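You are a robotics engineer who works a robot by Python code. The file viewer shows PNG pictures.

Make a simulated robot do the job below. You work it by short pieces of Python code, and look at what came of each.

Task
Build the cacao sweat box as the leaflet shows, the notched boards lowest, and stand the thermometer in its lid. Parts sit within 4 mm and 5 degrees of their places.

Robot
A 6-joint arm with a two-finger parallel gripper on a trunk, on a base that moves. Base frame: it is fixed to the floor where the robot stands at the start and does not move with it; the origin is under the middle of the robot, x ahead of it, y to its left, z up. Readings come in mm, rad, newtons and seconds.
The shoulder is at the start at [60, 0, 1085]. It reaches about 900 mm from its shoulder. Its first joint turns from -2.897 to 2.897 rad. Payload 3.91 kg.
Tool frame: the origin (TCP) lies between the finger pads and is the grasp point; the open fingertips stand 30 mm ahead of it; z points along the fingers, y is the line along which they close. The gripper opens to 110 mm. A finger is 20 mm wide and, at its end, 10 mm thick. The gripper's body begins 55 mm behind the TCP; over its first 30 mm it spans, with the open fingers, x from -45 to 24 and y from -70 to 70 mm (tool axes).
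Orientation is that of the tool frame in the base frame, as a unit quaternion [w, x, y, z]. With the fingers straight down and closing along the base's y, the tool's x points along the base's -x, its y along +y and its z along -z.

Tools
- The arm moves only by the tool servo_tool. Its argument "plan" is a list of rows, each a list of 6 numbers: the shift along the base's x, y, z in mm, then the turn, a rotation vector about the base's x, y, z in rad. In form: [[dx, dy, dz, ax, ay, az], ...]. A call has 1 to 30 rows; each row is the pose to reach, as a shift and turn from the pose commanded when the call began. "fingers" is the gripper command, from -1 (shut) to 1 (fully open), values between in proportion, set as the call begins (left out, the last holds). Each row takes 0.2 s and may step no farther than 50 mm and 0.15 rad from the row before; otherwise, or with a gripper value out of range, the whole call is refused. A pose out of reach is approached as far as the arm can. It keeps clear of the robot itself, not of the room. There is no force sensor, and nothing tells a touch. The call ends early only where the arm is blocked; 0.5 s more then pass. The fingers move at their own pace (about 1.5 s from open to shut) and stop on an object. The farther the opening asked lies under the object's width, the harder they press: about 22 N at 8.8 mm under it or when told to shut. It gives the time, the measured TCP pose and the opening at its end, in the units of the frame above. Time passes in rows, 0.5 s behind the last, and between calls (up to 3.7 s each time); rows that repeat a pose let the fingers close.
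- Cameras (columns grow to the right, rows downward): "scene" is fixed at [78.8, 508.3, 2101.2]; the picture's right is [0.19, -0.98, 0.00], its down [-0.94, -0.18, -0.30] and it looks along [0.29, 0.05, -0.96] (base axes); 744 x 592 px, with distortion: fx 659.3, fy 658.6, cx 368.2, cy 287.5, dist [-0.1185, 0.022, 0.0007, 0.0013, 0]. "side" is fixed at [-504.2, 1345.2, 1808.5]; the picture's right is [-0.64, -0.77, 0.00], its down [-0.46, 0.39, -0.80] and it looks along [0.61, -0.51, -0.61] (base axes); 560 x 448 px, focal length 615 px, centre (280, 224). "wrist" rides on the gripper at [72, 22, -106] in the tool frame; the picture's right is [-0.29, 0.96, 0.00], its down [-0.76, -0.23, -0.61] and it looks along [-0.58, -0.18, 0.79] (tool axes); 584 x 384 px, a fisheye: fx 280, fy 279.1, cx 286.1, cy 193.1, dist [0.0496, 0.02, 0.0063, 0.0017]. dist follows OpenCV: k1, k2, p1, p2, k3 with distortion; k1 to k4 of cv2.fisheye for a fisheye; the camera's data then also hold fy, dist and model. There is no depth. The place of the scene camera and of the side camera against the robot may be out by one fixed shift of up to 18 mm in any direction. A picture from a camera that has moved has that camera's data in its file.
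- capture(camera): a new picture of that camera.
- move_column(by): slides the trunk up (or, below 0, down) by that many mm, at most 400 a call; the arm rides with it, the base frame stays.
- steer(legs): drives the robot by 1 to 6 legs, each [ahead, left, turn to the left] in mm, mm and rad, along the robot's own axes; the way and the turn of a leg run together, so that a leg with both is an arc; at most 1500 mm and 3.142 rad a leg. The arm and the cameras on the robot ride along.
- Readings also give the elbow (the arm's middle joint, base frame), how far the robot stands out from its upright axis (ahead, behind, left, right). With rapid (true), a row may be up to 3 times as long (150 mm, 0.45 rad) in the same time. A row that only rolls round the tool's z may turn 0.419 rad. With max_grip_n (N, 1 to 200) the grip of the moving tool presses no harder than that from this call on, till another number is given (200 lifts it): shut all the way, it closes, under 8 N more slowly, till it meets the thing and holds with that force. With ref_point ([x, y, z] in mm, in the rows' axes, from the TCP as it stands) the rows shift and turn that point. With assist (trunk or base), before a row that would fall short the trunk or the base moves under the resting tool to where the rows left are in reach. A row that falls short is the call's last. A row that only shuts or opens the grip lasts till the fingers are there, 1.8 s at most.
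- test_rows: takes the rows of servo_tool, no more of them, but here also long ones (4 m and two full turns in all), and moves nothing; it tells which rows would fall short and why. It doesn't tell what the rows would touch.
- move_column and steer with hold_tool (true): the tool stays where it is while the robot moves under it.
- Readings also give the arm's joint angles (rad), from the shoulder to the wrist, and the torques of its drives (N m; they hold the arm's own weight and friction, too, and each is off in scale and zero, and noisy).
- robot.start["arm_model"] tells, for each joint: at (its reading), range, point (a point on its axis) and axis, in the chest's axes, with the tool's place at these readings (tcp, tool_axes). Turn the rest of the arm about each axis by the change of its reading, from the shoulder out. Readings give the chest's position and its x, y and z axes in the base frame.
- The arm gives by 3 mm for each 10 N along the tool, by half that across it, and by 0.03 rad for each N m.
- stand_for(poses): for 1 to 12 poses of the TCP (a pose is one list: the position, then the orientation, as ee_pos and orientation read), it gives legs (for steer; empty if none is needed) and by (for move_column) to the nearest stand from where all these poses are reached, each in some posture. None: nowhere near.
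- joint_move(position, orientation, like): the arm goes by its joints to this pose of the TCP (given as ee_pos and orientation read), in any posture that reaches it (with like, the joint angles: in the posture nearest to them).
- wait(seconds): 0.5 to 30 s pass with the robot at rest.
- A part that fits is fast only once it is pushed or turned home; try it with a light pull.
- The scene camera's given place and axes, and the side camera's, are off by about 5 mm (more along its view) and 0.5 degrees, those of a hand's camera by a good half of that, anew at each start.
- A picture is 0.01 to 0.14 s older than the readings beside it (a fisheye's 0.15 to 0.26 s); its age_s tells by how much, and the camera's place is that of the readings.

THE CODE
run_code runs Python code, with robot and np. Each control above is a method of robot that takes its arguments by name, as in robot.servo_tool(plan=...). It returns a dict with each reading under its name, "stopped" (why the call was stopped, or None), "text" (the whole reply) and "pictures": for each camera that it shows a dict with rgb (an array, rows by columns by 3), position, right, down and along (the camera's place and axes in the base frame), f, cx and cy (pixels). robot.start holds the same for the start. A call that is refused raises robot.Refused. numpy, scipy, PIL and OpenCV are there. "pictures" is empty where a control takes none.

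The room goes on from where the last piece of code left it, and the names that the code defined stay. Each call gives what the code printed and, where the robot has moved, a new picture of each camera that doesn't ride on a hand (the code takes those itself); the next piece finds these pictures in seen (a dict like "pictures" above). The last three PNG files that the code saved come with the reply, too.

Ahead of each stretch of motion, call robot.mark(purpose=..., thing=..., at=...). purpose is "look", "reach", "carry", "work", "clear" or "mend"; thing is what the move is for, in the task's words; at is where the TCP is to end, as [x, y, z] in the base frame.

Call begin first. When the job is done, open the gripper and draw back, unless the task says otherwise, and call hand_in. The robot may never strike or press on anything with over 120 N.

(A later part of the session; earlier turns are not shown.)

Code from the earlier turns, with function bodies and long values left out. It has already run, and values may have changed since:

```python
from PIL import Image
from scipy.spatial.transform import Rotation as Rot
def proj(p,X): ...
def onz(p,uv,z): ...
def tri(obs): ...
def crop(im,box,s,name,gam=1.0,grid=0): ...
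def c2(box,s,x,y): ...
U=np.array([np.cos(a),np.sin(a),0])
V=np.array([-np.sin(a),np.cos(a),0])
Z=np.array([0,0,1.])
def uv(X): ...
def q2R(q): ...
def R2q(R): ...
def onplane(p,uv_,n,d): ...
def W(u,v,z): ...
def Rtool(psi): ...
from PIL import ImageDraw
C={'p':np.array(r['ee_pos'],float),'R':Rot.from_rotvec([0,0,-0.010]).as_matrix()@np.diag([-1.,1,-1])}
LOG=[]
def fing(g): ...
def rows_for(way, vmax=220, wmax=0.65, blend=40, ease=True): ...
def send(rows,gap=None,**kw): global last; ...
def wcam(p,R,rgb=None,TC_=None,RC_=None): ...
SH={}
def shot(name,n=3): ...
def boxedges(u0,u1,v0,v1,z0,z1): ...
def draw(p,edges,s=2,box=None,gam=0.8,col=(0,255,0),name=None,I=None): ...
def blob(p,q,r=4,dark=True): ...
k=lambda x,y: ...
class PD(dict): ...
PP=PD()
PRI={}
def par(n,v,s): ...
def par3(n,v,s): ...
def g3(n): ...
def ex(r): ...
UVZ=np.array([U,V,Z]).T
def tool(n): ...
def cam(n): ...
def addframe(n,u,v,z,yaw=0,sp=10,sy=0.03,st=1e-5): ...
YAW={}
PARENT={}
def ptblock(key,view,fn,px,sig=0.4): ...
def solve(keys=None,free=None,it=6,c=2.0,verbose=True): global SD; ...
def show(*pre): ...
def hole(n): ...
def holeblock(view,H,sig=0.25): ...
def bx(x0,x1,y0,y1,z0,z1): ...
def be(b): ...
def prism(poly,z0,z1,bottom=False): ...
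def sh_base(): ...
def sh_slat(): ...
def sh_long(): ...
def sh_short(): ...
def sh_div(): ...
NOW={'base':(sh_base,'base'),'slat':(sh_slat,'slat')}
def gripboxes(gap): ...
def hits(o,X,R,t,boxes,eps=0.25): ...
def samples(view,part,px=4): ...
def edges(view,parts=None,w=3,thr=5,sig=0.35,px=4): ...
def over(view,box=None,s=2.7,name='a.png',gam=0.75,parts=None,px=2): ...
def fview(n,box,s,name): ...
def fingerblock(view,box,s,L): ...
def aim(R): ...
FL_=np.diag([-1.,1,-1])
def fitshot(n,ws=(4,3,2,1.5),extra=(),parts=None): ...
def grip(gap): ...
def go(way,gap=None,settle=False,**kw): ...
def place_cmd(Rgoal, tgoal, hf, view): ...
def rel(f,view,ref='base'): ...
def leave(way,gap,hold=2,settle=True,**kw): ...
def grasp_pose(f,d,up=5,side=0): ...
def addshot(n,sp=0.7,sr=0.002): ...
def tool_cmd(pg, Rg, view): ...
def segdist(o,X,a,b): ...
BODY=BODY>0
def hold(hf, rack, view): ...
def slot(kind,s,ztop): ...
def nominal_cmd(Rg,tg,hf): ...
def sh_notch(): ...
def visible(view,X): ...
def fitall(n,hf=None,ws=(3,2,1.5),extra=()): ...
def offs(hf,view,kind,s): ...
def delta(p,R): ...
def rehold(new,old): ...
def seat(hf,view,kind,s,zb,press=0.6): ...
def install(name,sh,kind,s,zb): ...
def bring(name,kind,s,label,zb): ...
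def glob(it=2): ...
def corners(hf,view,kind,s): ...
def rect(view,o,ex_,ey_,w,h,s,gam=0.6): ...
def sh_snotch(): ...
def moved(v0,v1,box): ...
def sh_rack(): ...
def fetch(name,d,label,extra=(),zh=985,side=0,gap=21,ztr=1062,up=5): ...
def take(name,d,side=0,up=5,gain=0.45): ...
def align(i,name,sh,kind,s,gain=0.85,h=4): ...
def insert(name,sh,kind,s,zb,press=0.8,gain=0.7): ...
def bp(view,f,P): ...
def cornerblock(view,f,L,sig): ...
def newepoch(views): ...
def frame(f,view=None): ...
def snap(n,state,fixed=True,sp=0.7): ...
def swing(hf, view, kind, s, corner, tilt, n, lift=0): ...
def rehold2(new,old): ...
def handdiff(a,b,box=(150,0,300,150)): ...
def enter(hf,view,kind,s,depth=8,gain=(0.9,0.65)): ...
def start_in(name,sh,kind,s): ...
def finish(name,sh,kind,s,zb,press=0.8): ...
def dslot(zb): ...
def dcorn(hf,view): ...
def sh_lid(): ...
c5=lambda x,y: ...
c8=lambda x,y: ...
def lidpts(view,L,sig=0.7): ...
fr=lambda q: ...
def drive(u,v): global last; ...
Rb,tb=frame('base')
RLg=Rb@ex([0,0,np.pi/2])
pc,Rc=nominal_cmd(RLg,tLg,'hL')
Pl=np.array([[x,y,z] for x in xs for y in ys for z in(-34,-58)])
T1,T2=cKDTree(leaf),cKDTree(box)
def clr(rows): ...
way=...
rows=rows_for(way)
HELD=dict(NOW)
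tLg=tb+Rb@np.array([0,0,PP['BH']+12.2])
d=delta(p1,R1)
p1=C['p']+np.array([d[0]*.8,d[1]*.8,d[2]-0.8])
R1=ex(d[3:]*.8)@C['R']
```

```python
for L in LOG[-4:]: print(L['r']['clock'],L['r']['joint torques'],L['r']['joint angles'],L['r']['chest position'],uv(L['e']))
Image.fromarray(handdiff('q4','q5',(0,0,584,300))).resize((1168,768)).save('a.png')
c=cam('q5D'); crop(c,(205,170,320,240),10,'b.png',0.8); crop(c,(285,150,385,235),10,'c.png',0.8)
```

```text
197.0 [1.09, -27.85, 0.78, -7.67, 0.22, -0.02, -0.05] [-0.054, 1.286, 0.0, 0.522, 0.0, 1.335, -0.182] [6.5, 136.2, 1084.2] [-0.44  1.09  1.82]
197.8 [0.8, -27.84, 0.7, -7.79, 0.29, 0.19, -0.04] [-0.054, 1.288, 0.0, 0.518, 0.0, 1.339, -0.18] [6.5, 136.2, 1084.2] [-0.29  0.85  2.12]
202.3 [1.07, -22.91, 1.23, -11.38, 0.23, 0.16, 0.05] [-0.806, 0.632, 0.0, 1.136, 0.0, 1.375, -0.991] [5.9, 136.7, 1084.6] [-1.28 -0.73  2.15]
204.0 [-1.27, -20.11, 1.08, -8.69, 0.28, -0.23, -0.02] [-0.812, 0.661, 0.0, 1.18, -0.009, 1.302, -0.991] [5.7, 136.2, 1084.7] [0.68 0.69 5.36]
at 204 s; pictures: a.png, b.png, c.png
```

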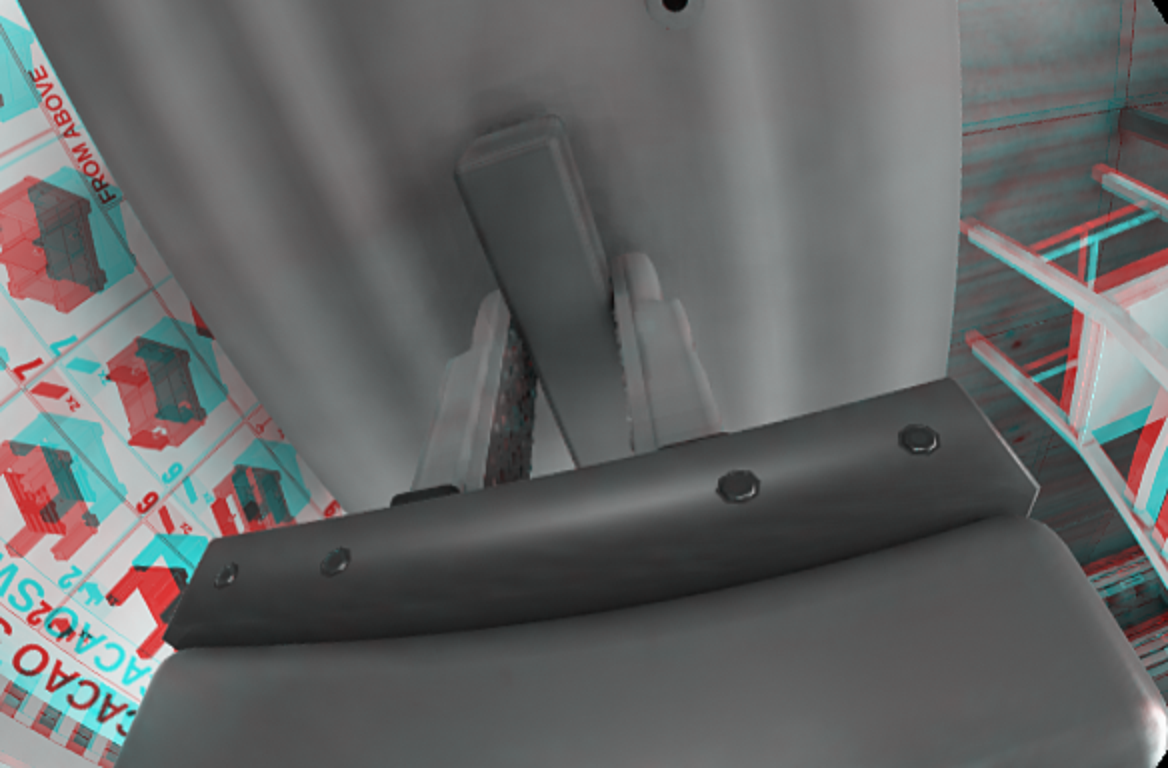

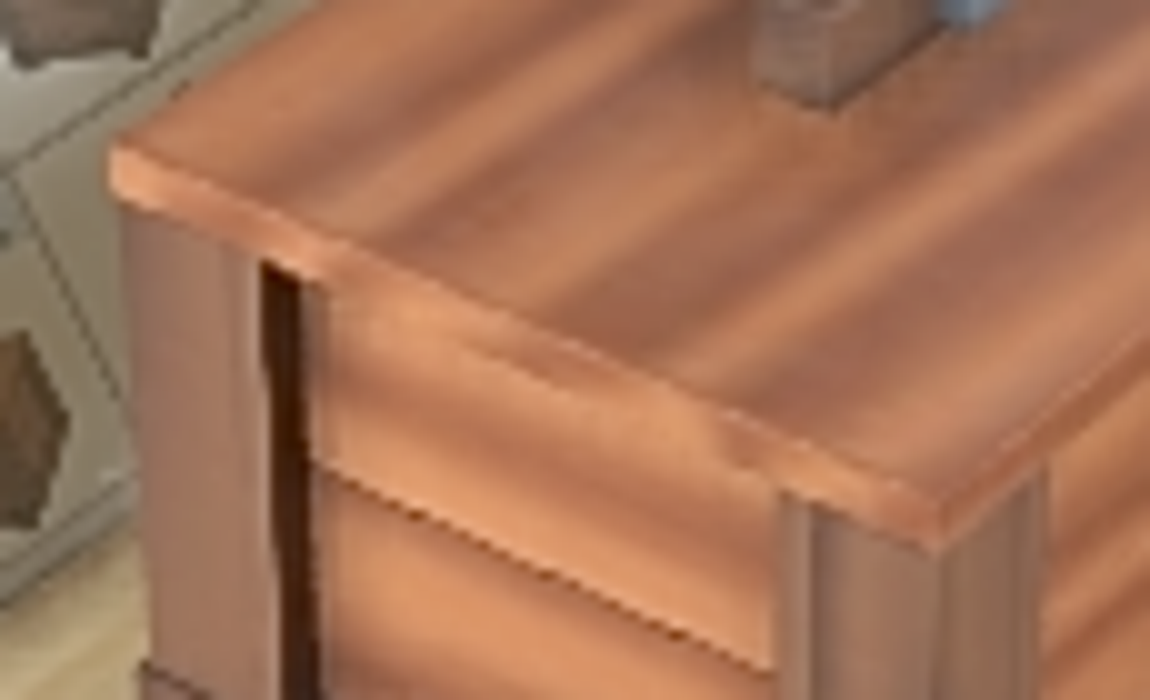

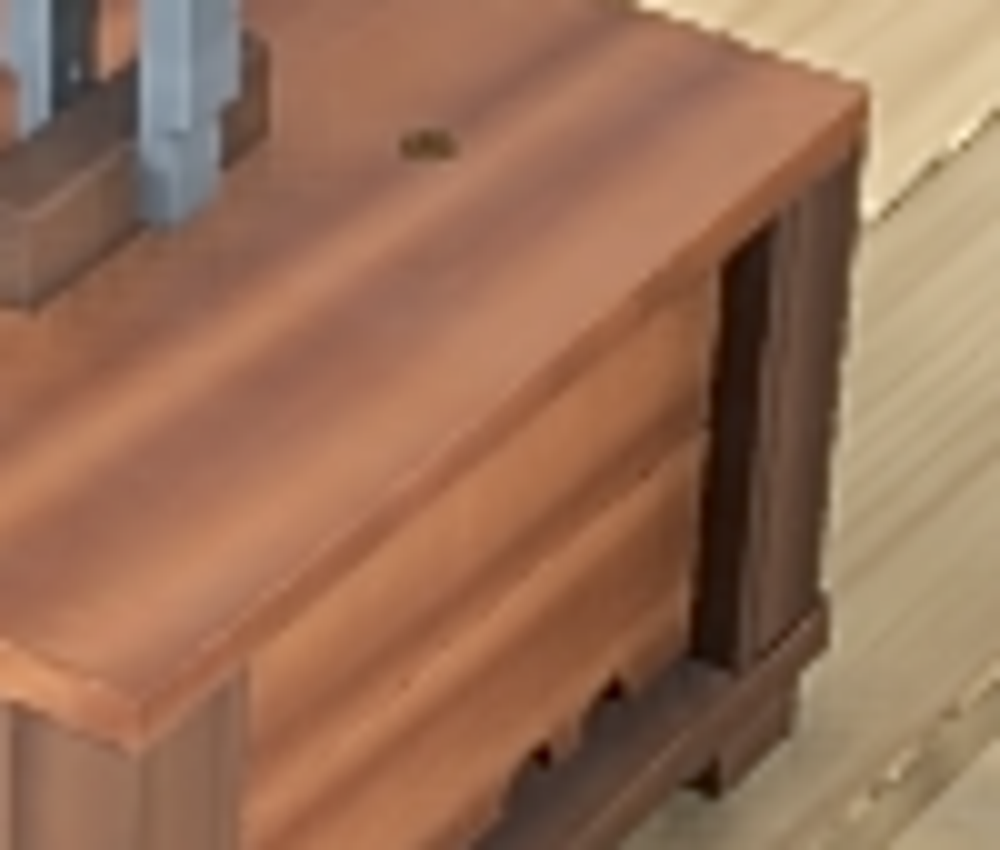

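```python
robot.mark(purpose='work',thing='lid',at=(C['p']+[0,0,-2.5]).tolist())
send([[0,0,-2,0,0,0],[0,0,-2.5,0,0,0]])
rehold('hL3','hL2'); HELD['lid']=(sh_lid,'hL3')
snap('q6',HELD); fitall('q6','hL3',ws=(3,2,1.5))
print(rel('hL3','q6'))
L=LOG[-1]; print(L['r']['joint torques'])
```

```text
t 204.5 cmd uvz [ 527.87  397.33 1059.24] read-cmd [0.71 0.78 7.86] mrad [-2.32  1.72 -1.44] gap 23.8 stopped None
q6 cam-cmd [-0.96  0.31  7.27] rot mrad [-3.91  1.99 -1.6 ]
n 407 median|r| 0.39
q6_p0=-0.36(0.30)  q6_p1=0.44(0.25)  q6_p2=4.53(0.33)  q6_r0=-2.21(1.64)  q6_r1=-0.35(1.67)  q6_r2=-1.31(1.52)
hL3_t0=0.19(0.16)  hL3_t1=-0.17(0.06)  hL3_t2=-33.84(0.10)  hL3_a0=6.30(0.89)  hL3_a1=-14.41(1.63)  hL3_a2=-2.28(1.28)
(array([  0.52,   0.46, 153.35]), array([   4.44,   -0.18, 1572.61]))
[-0.2, -15.74, 0.85, -6.41, 0.38, -0.06, -0.04]
at 205 s; pictures: scene, side
```

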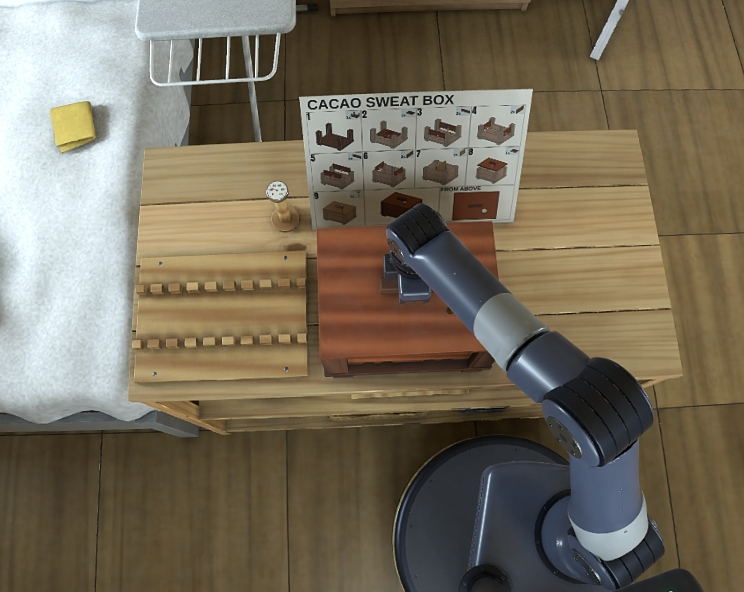

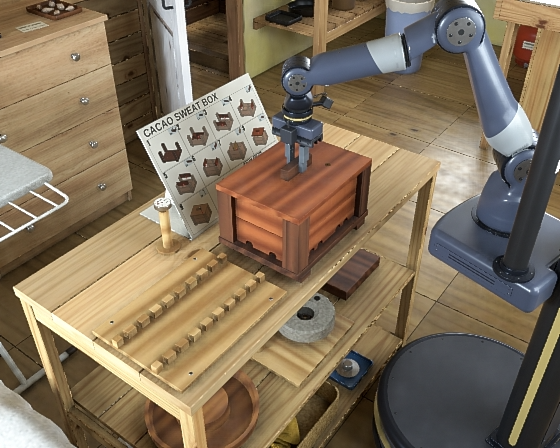

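```python
RT=ex(-np.radians(12)*V)@Rtool(0)
pT=W(680,250,1098)
way=[(C['p']+[0,0,52],C['R'],25),(pT,RT)]
rows=rows_for(way); prev=rows[-2]; end=rows[-1].copy()
rows[:,2]=np.maximum(rows[:,2],np.r_[12,np.zeros(len(rows)-1)])
rows=np.vstack([[0,0,3.5,0,0,0],[0,0,5,0,0,0],rows])
for r in rows: print(uv(C['p']+r[:3]).round(0),np.degrees(uv(r[3:])).round(0))
print(robot.test_rows(plan=rows.tolist())['text'])
```

```text
[ 528.  397. 1063.] [0. 0. 0.]
[ 528.  397. 1064.] [0. 0. 0.]
[ 528.  397. 1072.] [0. 0. 0.]
[ 529.  396. 1104.] [ 0. -0. -1.]
[ 541.  384. 1110.] [ 1. -1. -8.]
[ 553.  373. 1109.] [  2.  -2. -15.]
[ 565.  362. 1108.] [  2.  -2. -22.]
[ 576.  350. 1107.] [  3.  -3. -29.]
[ 588.  339. 1106.] [  4.  -4. -35.]
[ 600.  328. 1105.] [  5.  -5. -42.]
[ 611.  316. 1104.] [  5.  -5. -49.]
[ 623.  305. 1103.] [  6.  -6. -56.]
[ 635.  294. 1102.] [  7.  -7. -63.]
[ 647.  282. 1101.] [  8.  -8. -70.]
[ 658.  271. 1100.] [  9.  -8. -77.]
[ 670.  260. 1099.] [  9.  -9. -84.]
[ 677.  253. 1098.] [ 10. -10. -88.]
[ 680.  250. 1098.] [ 10. -10. -90.]
every row is in reach
at 205 s; pictures: scene, side
```

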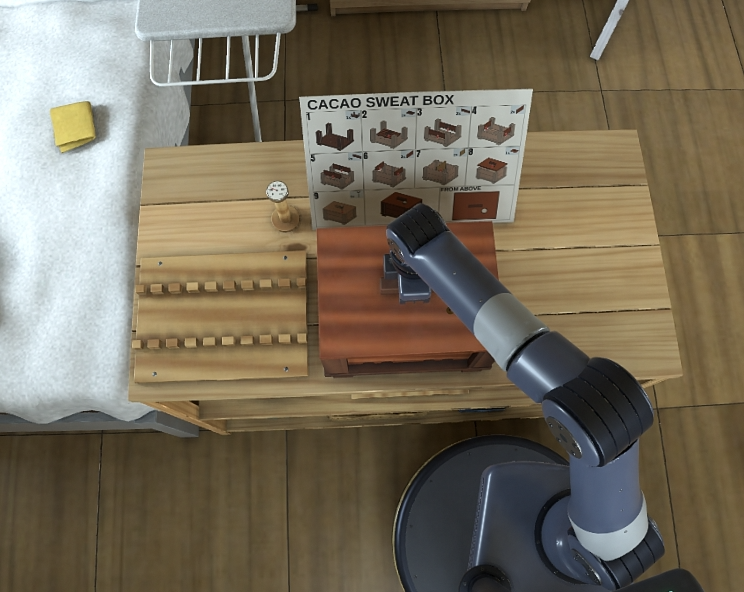

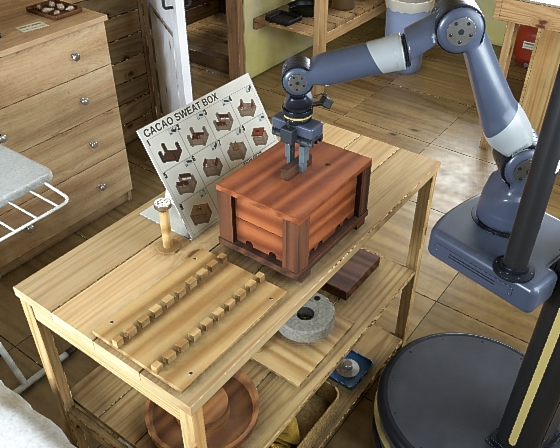

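```python
way=[(C['p']+[0,0,60],C['R'],22),(pT,RT)]
rows=rows_for(way); prev=rows[-2]; end=rows[-1].copy()
rows=np.vstack([[0,0,3.5,0,0,0],[0,0,5,0,0,0],rows[:-1],end-(end-prev)*0.15,end])
robot.mark(purpose='clear',thing='lid',at=pT.tolist())
send(rows,64)
PARENT['lid2']='base'; YAW['lid2']=np.pi/2; par3('lid2_t',[0.4,0.4,153.3],2); par3('lid2_a',[0,0,0],0.01)
NOW['lid']=(sh_lid,'lid2')
snap('q7',NOW); fitall('q7',None,ws=(3,2,1.5),extra=('lid2_',))
print(rel('lid2','q7'))
over('q7',(0,0,584,300),2.2,'a.png')
over('q7S',(290,190,540,400),4.5,'b.png',px=2.5)
over('q7D',(190,90,400,290),5,'c.png',px=2.5)
```

```text
t 208.5 cmd uvz [ 680.  250. 1098.] read-cmd [ 0.48 -0.39  1.6 ] mrad [0.48 5.64 1.42] gap 64.0 stopped None
q7 cam-cmd [-1.29 -0.7   1.99] rot mrad [-1.98  5.53  1.44]
n 429 median|r| 0.38
q7_p0=-1.47(0.35)  q7_p1=-0.51(0.31)  q7_p2=0.04(0.65)  q7_r0=-1.96(1.92)  q7_r1=6.41(1.98)  q7_r2=4.73(1.58)
lid2_t0=-0.15(0.23)  lid2_t1=0.64(0.17)  lid2_t2=154.12(0.30)  lid2_a0=2.61(1.83)  lid2_a1=-5.86(2.38)  lid2_a2=2.41(1.53)
(array([ -0.15,   0.64, 154.12]), array([  -2.55,   -6.65, 1573.2 ]))
at 209 s; pictures: scene, side, a.png, b.png, c.png
```

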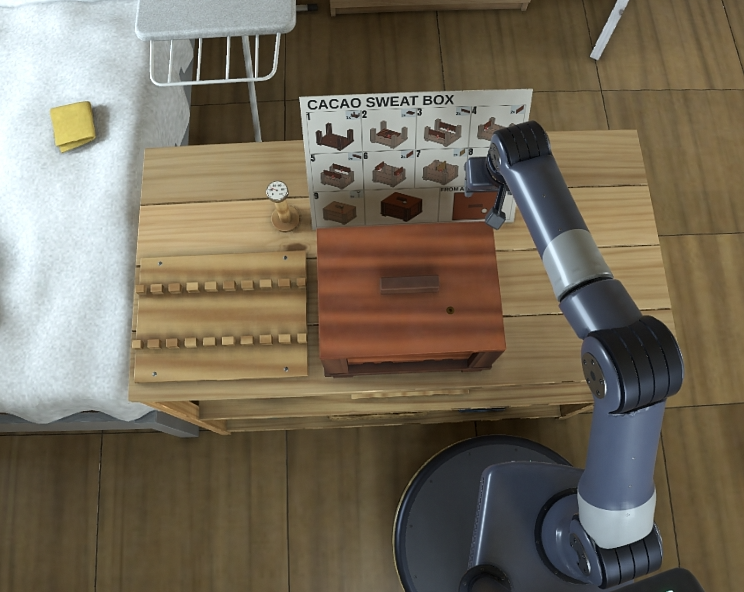

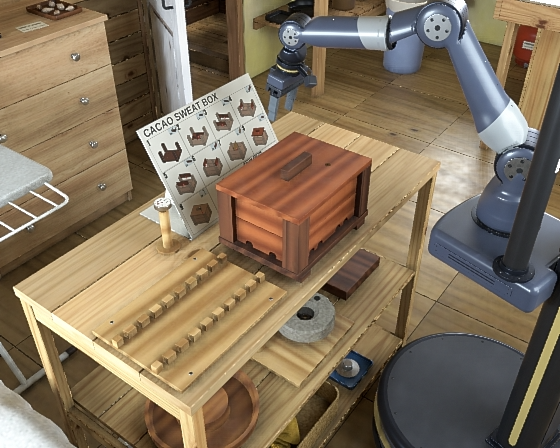

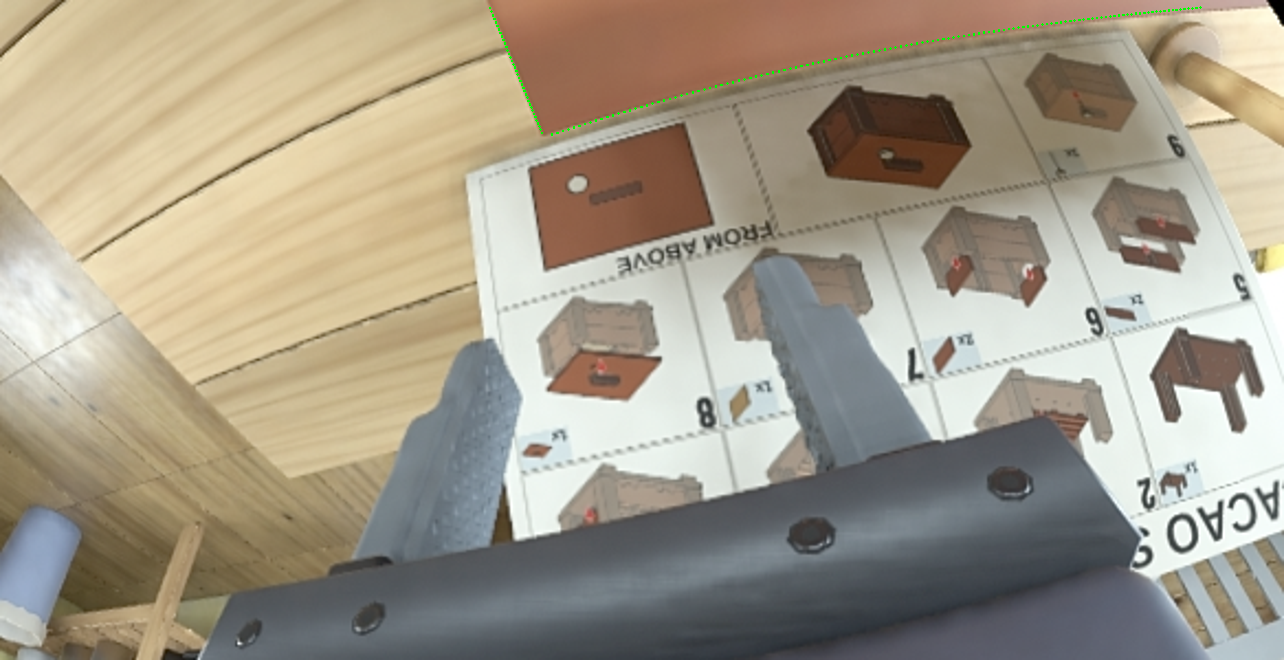

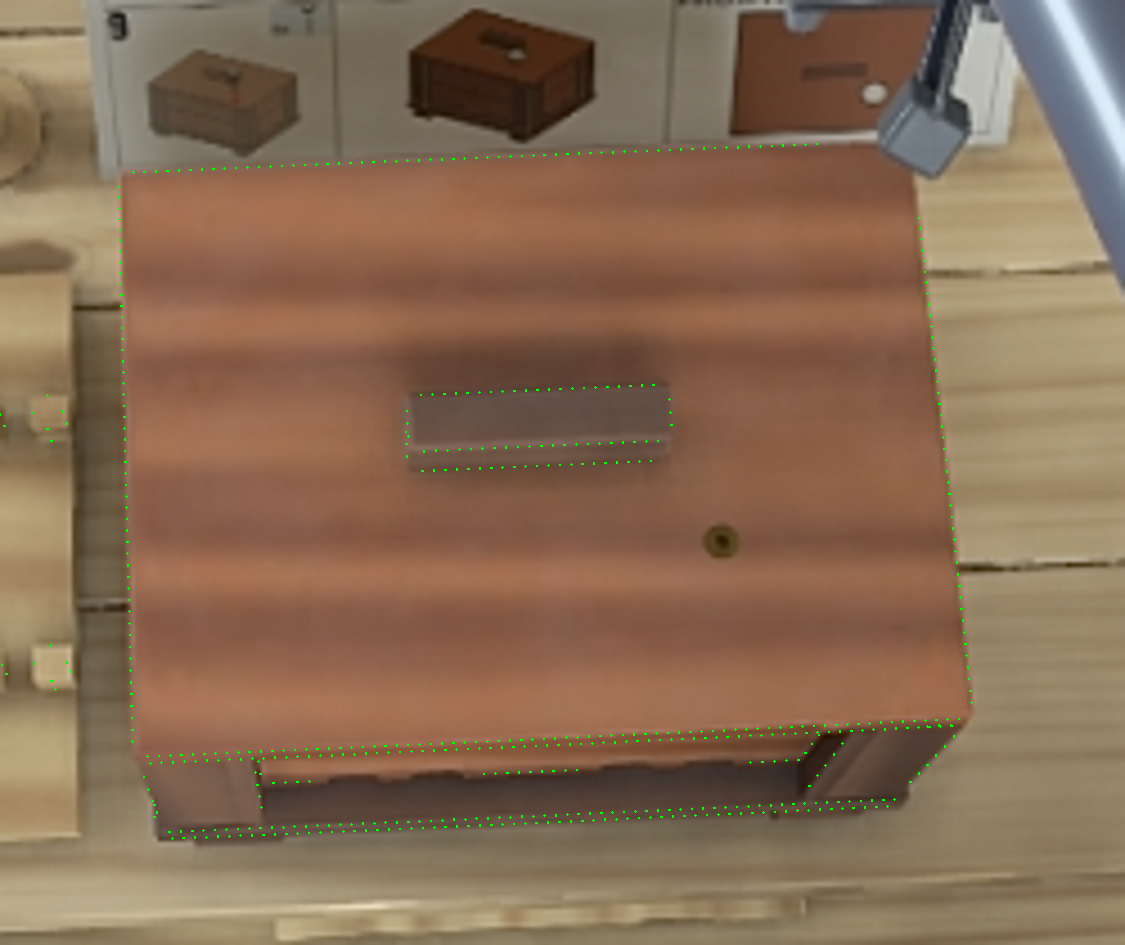

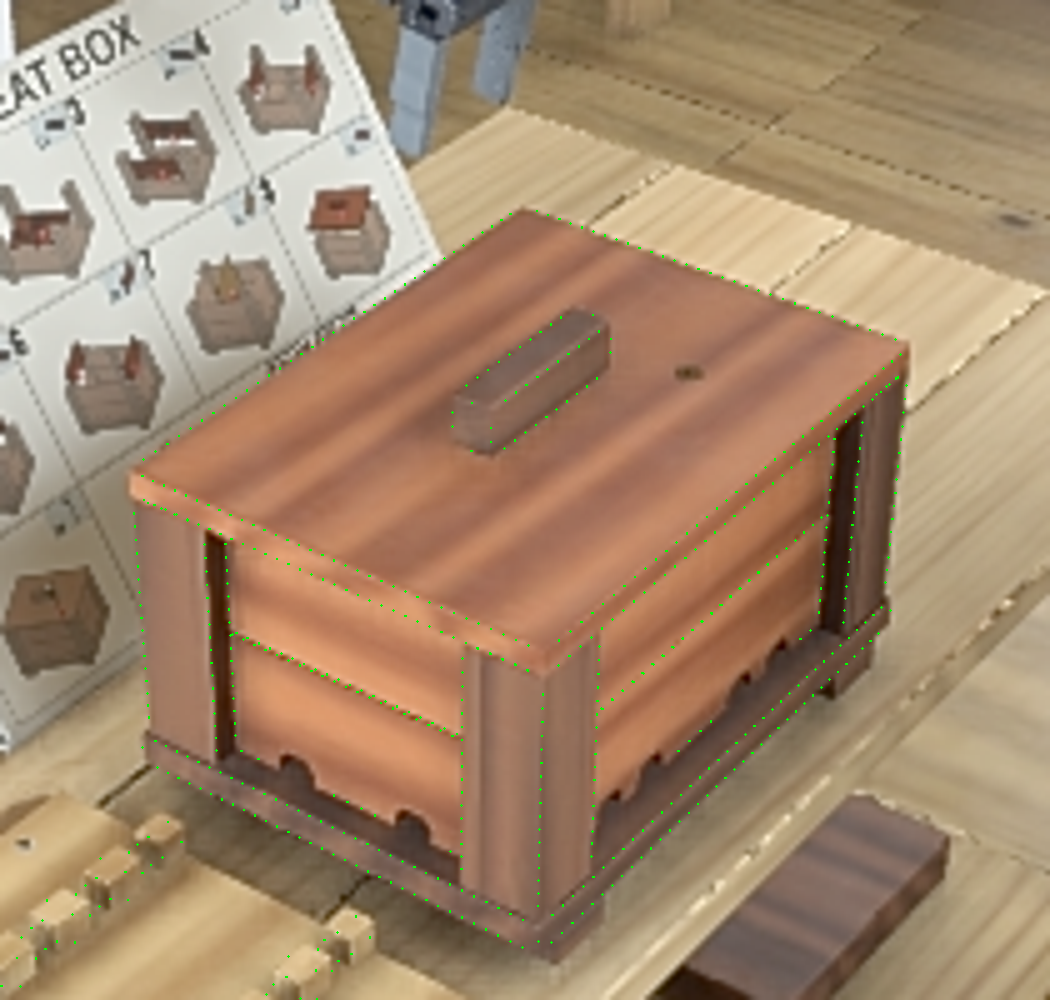

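```python
c=cam('q7')
a=crop(c,(355,15,530,100),7,'a.png',0.7).rotate(180); a.save('a.png')
cS,cD=cam('q7S'),cam('q7D')
i1=crop(cS,(255,170,315,240),12,'b.png',0.9,grid=10); i2=crop(cD,(140,185,190,260),11.2,'c.png',0.9,grid=10)
I=Image.new('RGB',(i1.width+i2.width,840)); I.paste(i1,(0,0)); I.paste(i2,(i1.width,0)); I.save('b.png')
def darkblob(c,x,y,r=6):
    im=c['rgb'].astype(float)[...,0]; x0,y0=int(round(x)),int(round(y)); P=im[y0-r:y0+r+1,x0-r:x0+r+1]
    Y,X=np.mgrid[y0-r:y0+r+1,x0-r:x0+r+1]; rr=np.hypot(X-x,Y-y); m=rr>r-1.2
    A=np.c_[np.ones(m.sum()),X[m],Y[m]]; k_=np.linalg.lstsq(A,P[m],rcond=None)[0]; w=np.clip(k_[0]+k_[1]*X+k_[2]*Y-P-4,0,None)*(rr<r-.5)
    return np.array([(w*X).sum(),(w*Y).sum()])/w.sum()
hS=darkblob(cS,290+721/4.5-.5,190+541/4.5-.5,7); hD=darkblob(cD,190+689/5-.5,90+372/5-.5,5)
X,e=tri([(cS,hS),(cD,hD)]); print(hS,hD,uv(X),e)
R2,t2=frame('lid2'); print(uv(t2+R2@[PP['Qx'],PP['Qy'],0]), uv(onz(cS,hS[None],t2[2])[0]), uv(onz(cD,hD[None],t2[2])[0]))
for n,f in (('q3','lid'),('q4','hL'),('q6','hL3')):
    cc=cam(n); crop(cc,(315,0,360,22),16,'c.png',0.8,grid=5)
```

```text
[449.83 309.98] [327.37 164.07] [ 482.37  329.94 1031.57] [array([0., 0.]), array([-0., -0.])]
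[ 482.64  329.83 1030.26] [ 482.63  329.83 1030.7 ] [ 483.08  328.71 1030.7 ]
at 209 s; pictures: a.png, b.png, c.png
```

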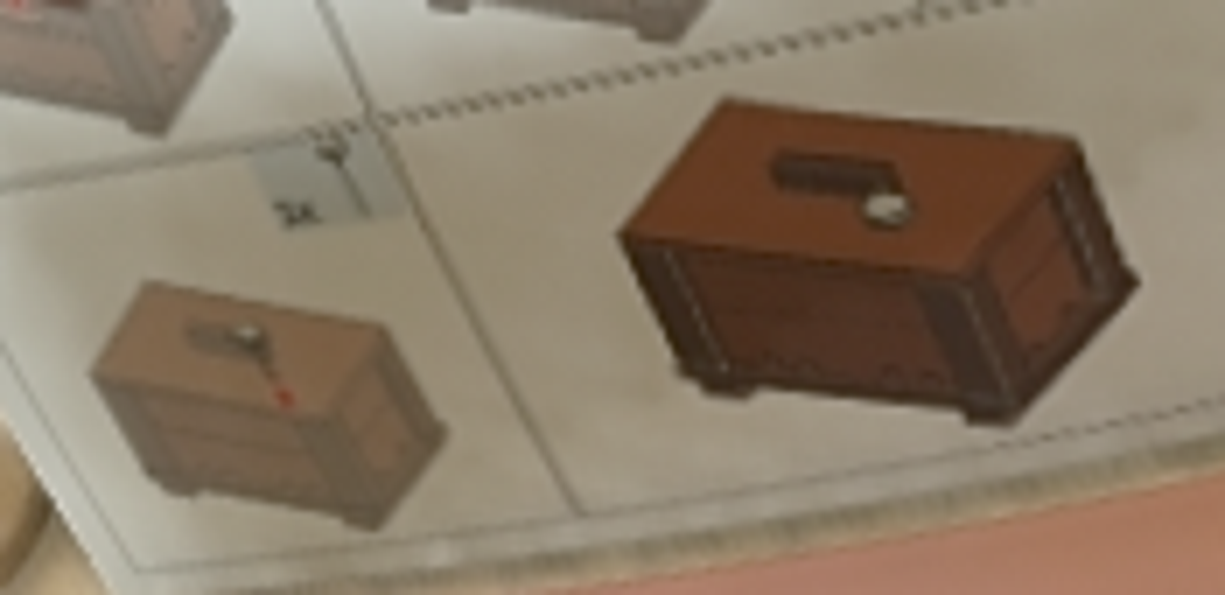

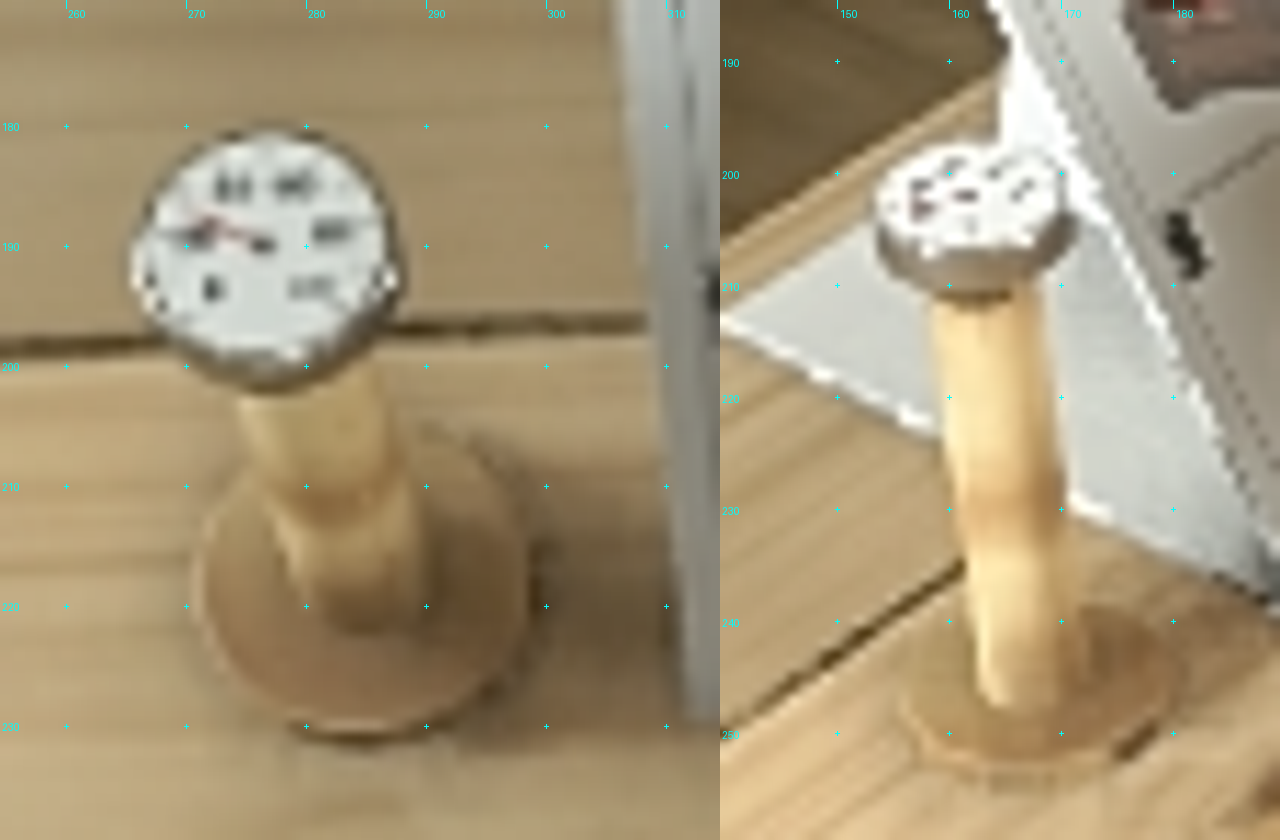

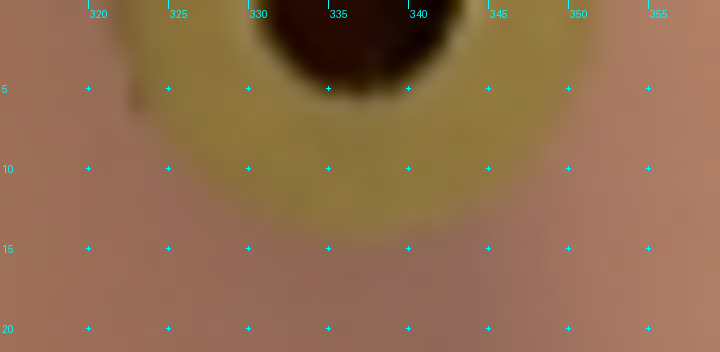

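```python
HOLE=W(482.6,329.8,1030.5)
TH=W(748.1,631.2,979.5)
robot.mark(purpose='reach',thing='thermometer',at=(TH+np.array([0,0,20])-4*U).tolist())
drive(38,510)
snap('q8',NOW,sp=5)
for i in range(3): PRI['q8_r%d'%i]=(0,0.012)
fitall('q8',None,ws=(8,5,3,2,1.5))
R,p=tool('q8'); print('tool',uv(p),uv(Rot.from_matrix(R@RT.T).as_rotvec())*1000)
I=over('q8',(0,0,584,300),2.2,'a.png')
print(proj(cam('q8'),TH))
```

```text
None [-82.2, 503.6, -0.006] 211.2
now [ 34.95 508.97   0.  ] cmd [ 676.75  626.3  1098.  ] read-cmd [3.38 1.07 1.8 ] [-2.16  1.94  8.14]
q8 cam-cmd [0.74 0.58 3.59] rot mrad [-2.47  4.48  8.53]
n 133 median|r| 0.55
q8_p0=3.03(0.68)  q8_p1=0.26(0.82)  q8_p2=0.98(1.22)  q8_r0=-2.18(2.67)  q8_r1=4.47(4.16)  q8_r2=5.55(2.65)
tool [ 679.79  626.56 1098.98] [-2.19  4.46  0.55]
[[304.05 135.56]]
at 212 s; pictures: scene, side, a.png
```

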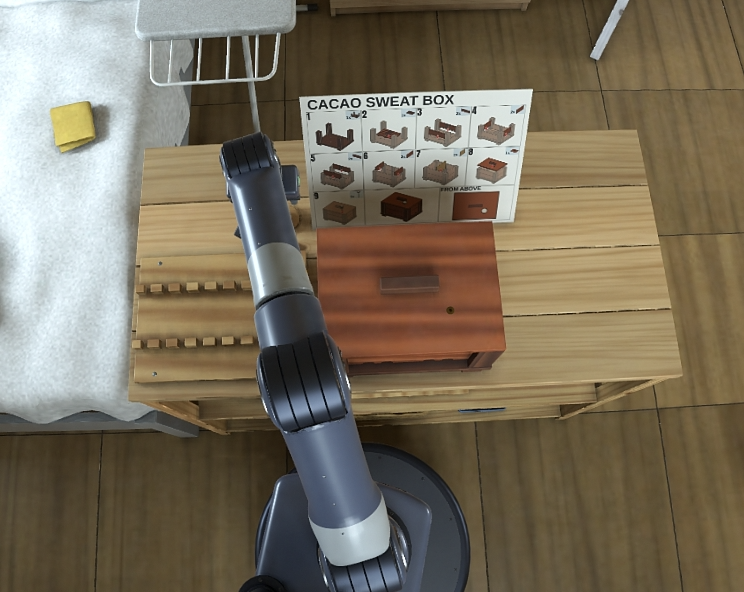

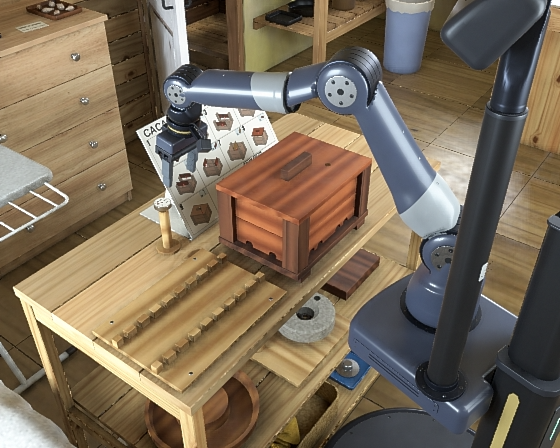

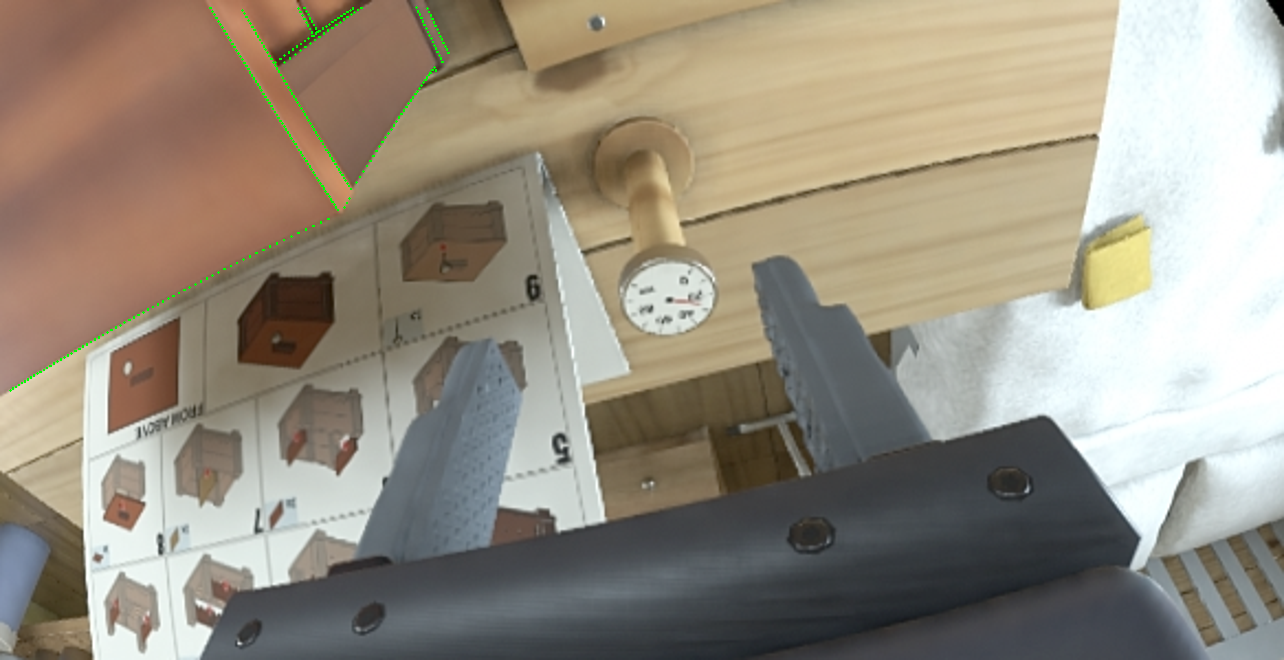

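```python
c=cam('q8')
I=crop(c,(255,45,345,160),8,'a.png',1.0,grid=10)
D=ImageDraw.Draw(I)
th=np.linspace(0,2*np.pi,60)
def circ(cn,r,R=np.eye(3)): return cn+np.c_[np.cos(th),np.sin(th),0*th]@R.T*r
def drawpts(I,c,X,box,s,col=(0,255,0)):
    D=ImageDraw.Draw(I)
    for x,y in (proj(c,X)-box[:2]+.5)*s: D.ellipse([x-1,y-1,x+1,y+1],fill=col)
drawpts(I,c,circ(TH,20),np.array([255,45]),8); drawpts(I,c,circ(TH-12*Z,20),np.array([255,45]),8,(255,0,0)); drawpts(I,c,circ(TH-130*Z,30),np.array([255,45]),8,(255,0,0))
I.save('a.png')
# close view from earlier wrist shots that saw the thermometer from the side
out=[]
for n in SH:
    try:
        cc=cam(n); q=proj(cc,TH-15*Z)[0]; d=TH-cc['position']
        if 15<q[0]<570 and 15<q[1]<300 and d@cc['along']>0 and not BODY[int(q[1]),int(q[0])]: out.append((np.linalg.norm(d).round(),n,q.round(),np.degrees(np.arcsin(-d[2]/np.linalg.norm(d))).round()))
    except Exception as e: pass
for o in sorted(out,key=lambda o:o[0]): print(o)
```

```text
(np.float64(263.0), 'q8', array([302., 126.]), np.float64(53.0))
(np.float64(400.0), 'j5', array([528., 263.]), np.float64(21.0))
(np.float64(513.0), 'a2', array([568., 197.]), np.float64(26.0))
(np.float64(513.0), 'a0', array([568., 192.]), np.float64(26.0))
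(np.float64(515.0), 'a9', array([569., 196.]), np.float64(26.0))
at 212 s; pictures: a.png
```

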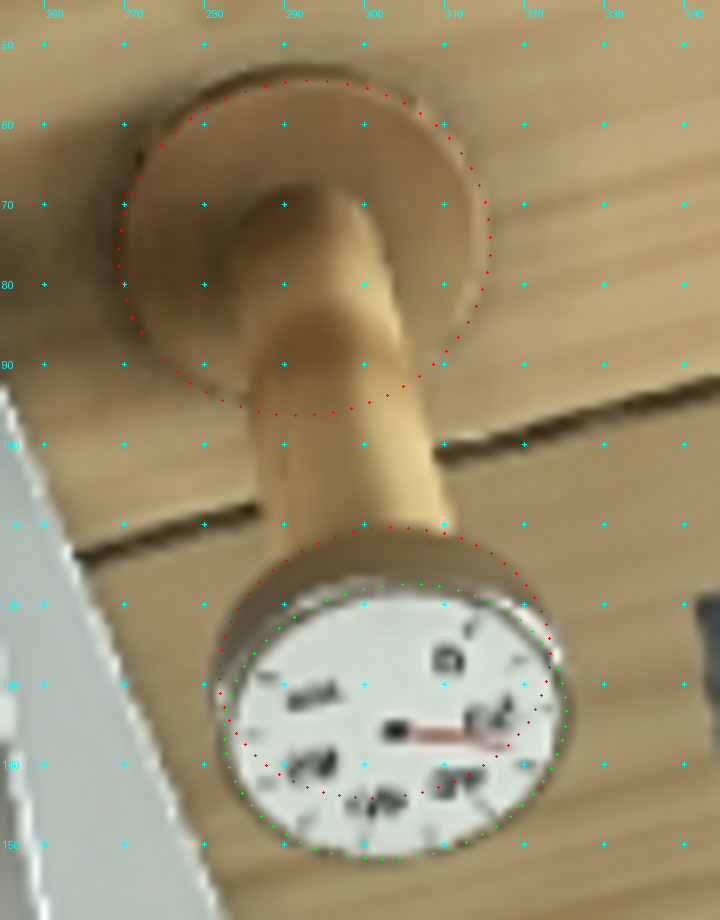

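```python
ims=[]
for n in ('j5','a0','a9'):
    cc=cam(n); q=proj(cc,TH-15*Z)[0].astype(int); box=np.array([q[0]-30,q[1]-40,q[0]+30,q[1]+30]); 
    I=crop(cc,tuple(box),8,'a.png',0.9,grid=10)
    drawpts(I,cc,circ(TH,20.5)[::3],box[:2],8); drawpts(I,cc,circ(TH-12*Z,20.5)[::3],box[:2],8,(255,0,0)); ims.append(I)
I=Image.new('RGB',(480*3,560))
for i,im in enumerate(ims): I.paste(im,(480*i,0))
I.save('a.png')
```

```text
at 212 s; pictures: a.png
```

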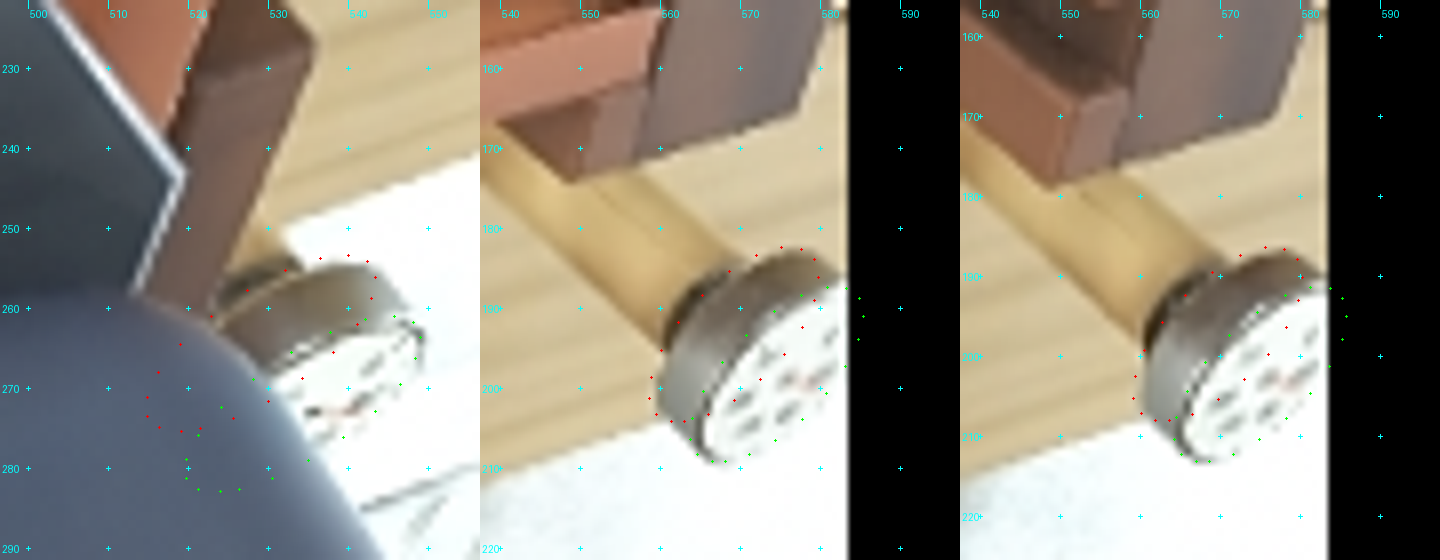

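```python
C['p']=C['p']+UVZ@np.array([3.2,0.5,0]); C['R']=ex(Z*0.0055)@C['R']
gT=TH-6*Z-22.5*RT[:,2]-0.7*Z
print(uv(gT))
way=[(gT+np.array([0,0,45])-12*U,RT,35),(gT,RT)]
rows=rows_for(way,vmax=170)
print(robot.test_rows(plan=np.array([delta(gT,RT),delta(gT+[0,0,140],RT),delta(gT+[0,0,160],RT),delta(W(480,330,1195),RT),delta(W(480,330,1070),RT)]).tolist())['text'])
robot.mark(purpose='reach',thing='thermometer',at=gT.tolist())
go(way,settle=True,vmax=170)
snap('q9',NOW); fitall('q9',None,ws=(4,3,2,1.5))
R,p=tool('q9'); print('tool',uv(p),uv(Rot.from_matrix(R@RT.T).as_rotvec())*1000)
c=cam('q9'); box=np.array([190,0,400,240]); I=crop(c,tuple(box),4.5,'a.png',1.0,grid=10)
drawpts(I,c,circ(TH,20.5),box[:2],4.5); drawpts(I,c,circ(TH-12*Z,20.5),box[:2],4.5,(255,0,0)); drawpts(I,c,circ(TH-130*Z,30),box[:2],4.5,(255,0,0)); I.save('a.png')
crop(cam('q9D'),(130,150,210,260),8,'b.png',0.9)
```

```text
[743.42 631.2  994.81]
every row is in reach
t 213.4 cmd uvz [743.42 631.2  994.81] read-cmd [-0.19 -1.48  2.69] mrad [-1.71  5.89  3.19] gap 64.0 stopped None
q9 cam-cmd [-1.66 -0.52  2.38] rot mrad [0.76 5.33 2.39]
n 58 median|r| 0.48
q9_p0=0.18(0.20)  q9_p1=-0.71(0.69)  q9_p2=0.94(0.70)  q9_r0=-0.43(2.00)  q9_r1=6.96(1.55)  q9_r2=0.99(1.72)
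tool [743.6  630.49 995.75] [-0.43  6.96  0.99]
at 213 s; pictures: scene, side, a.png, b.png
```

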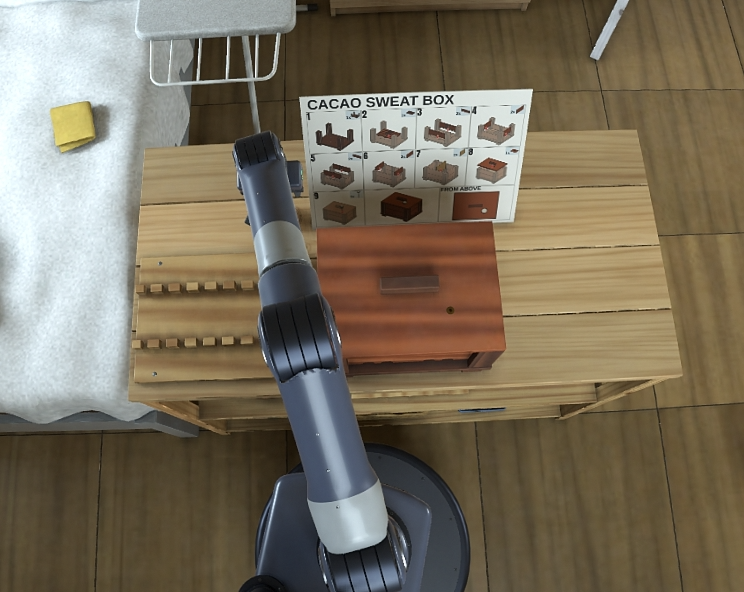

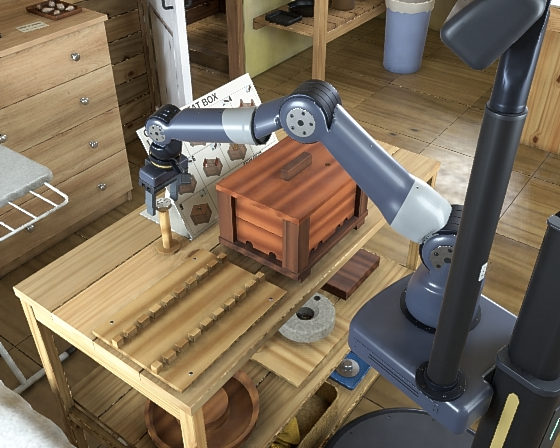

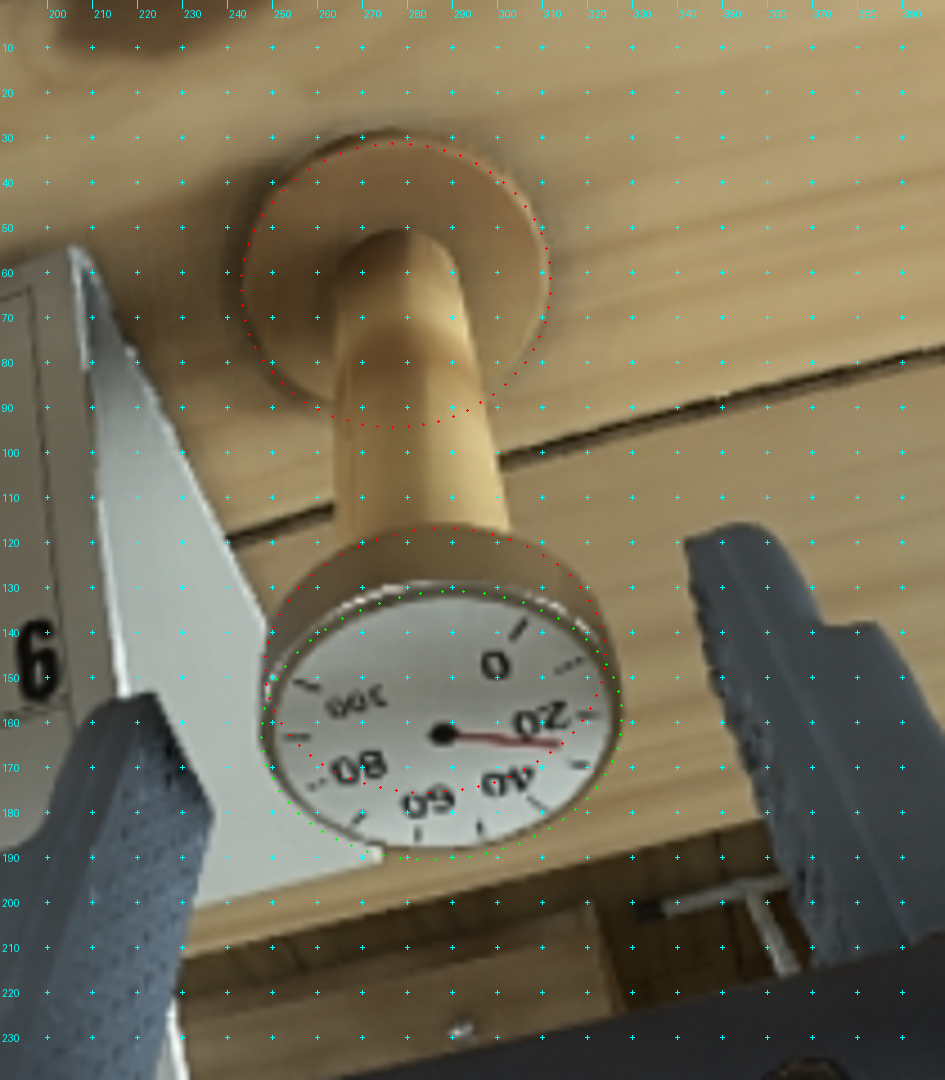

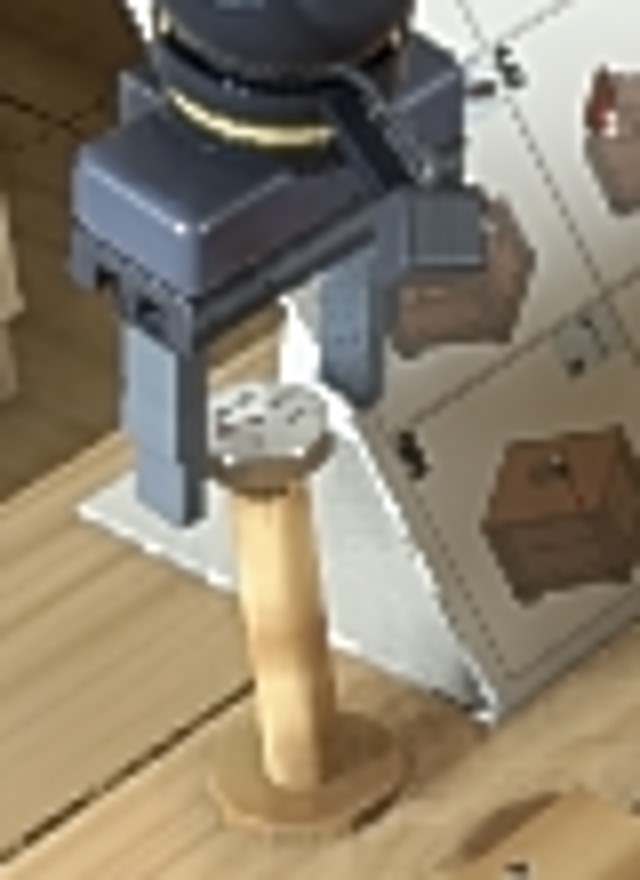

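```python
c=cam('q9'); R,p=tool('q9'); Xd=onz(c,np.array([[288.0,162.6]]),979.7)[0]; loc=R.T@(Xd-p); print('dial',uv(Xd),'in tool',loc)
assert abs(loc[1])<1.5
grip(0)
snap('t0',NOW); fitall('t0',None,ws=(3,2,1.5))
R,p=tool('t0'); print('tool',uv(p),uv(Rot.from_matrix(R@RT.T).as_rotvec())*1000)
c=cam('t0'); box=np.array([190,0,400,240]); I=crop(c,tuple(box),4.5,'a.png',1.0,grid=10)
drawpts(I,c,circ(TH,20.5),box[:2],4.5); drawpts(I,c,circ(TH-12*Z,20.5),box[:2],4.5,(255,0,0)); drawpts(I,c,circ(TH-130*Z,30),box[:2],4.5,(255,0,0)); I.save('a.png')
crop(cam('t0D'),(130,150,210,260),8,'b.png',0.9)
```

```text
dial [747.21 631.48 979.7 ] in tool [-0.31  0.99 16.45]
t 214.6 cmd uvz [743.42 631.2  994.81] read-cmd [ 0.04 -1.84  2.99] mrad [-4.37  0.19  2.91] gap 40.5 stopped None
t0 cam-cmd [-0.96 -0.59  2.48] rot mrad [-4.82  2.07  1.51]
n 59 median|r| 0.44
t0_p0=-0.20(0.20)  t0_p1=-0.76(0.69)  t0_p2=1.05(0.70)  t0_r0=-4.59(2.00)  t0_r1=1.92(1.51)  t0_r2=0.33(1.72)
tool [743.22 630.44 995.86] [-4.59  1.92  0.33]
at 215 s; pictures: scene, side, a.png, b.png
```

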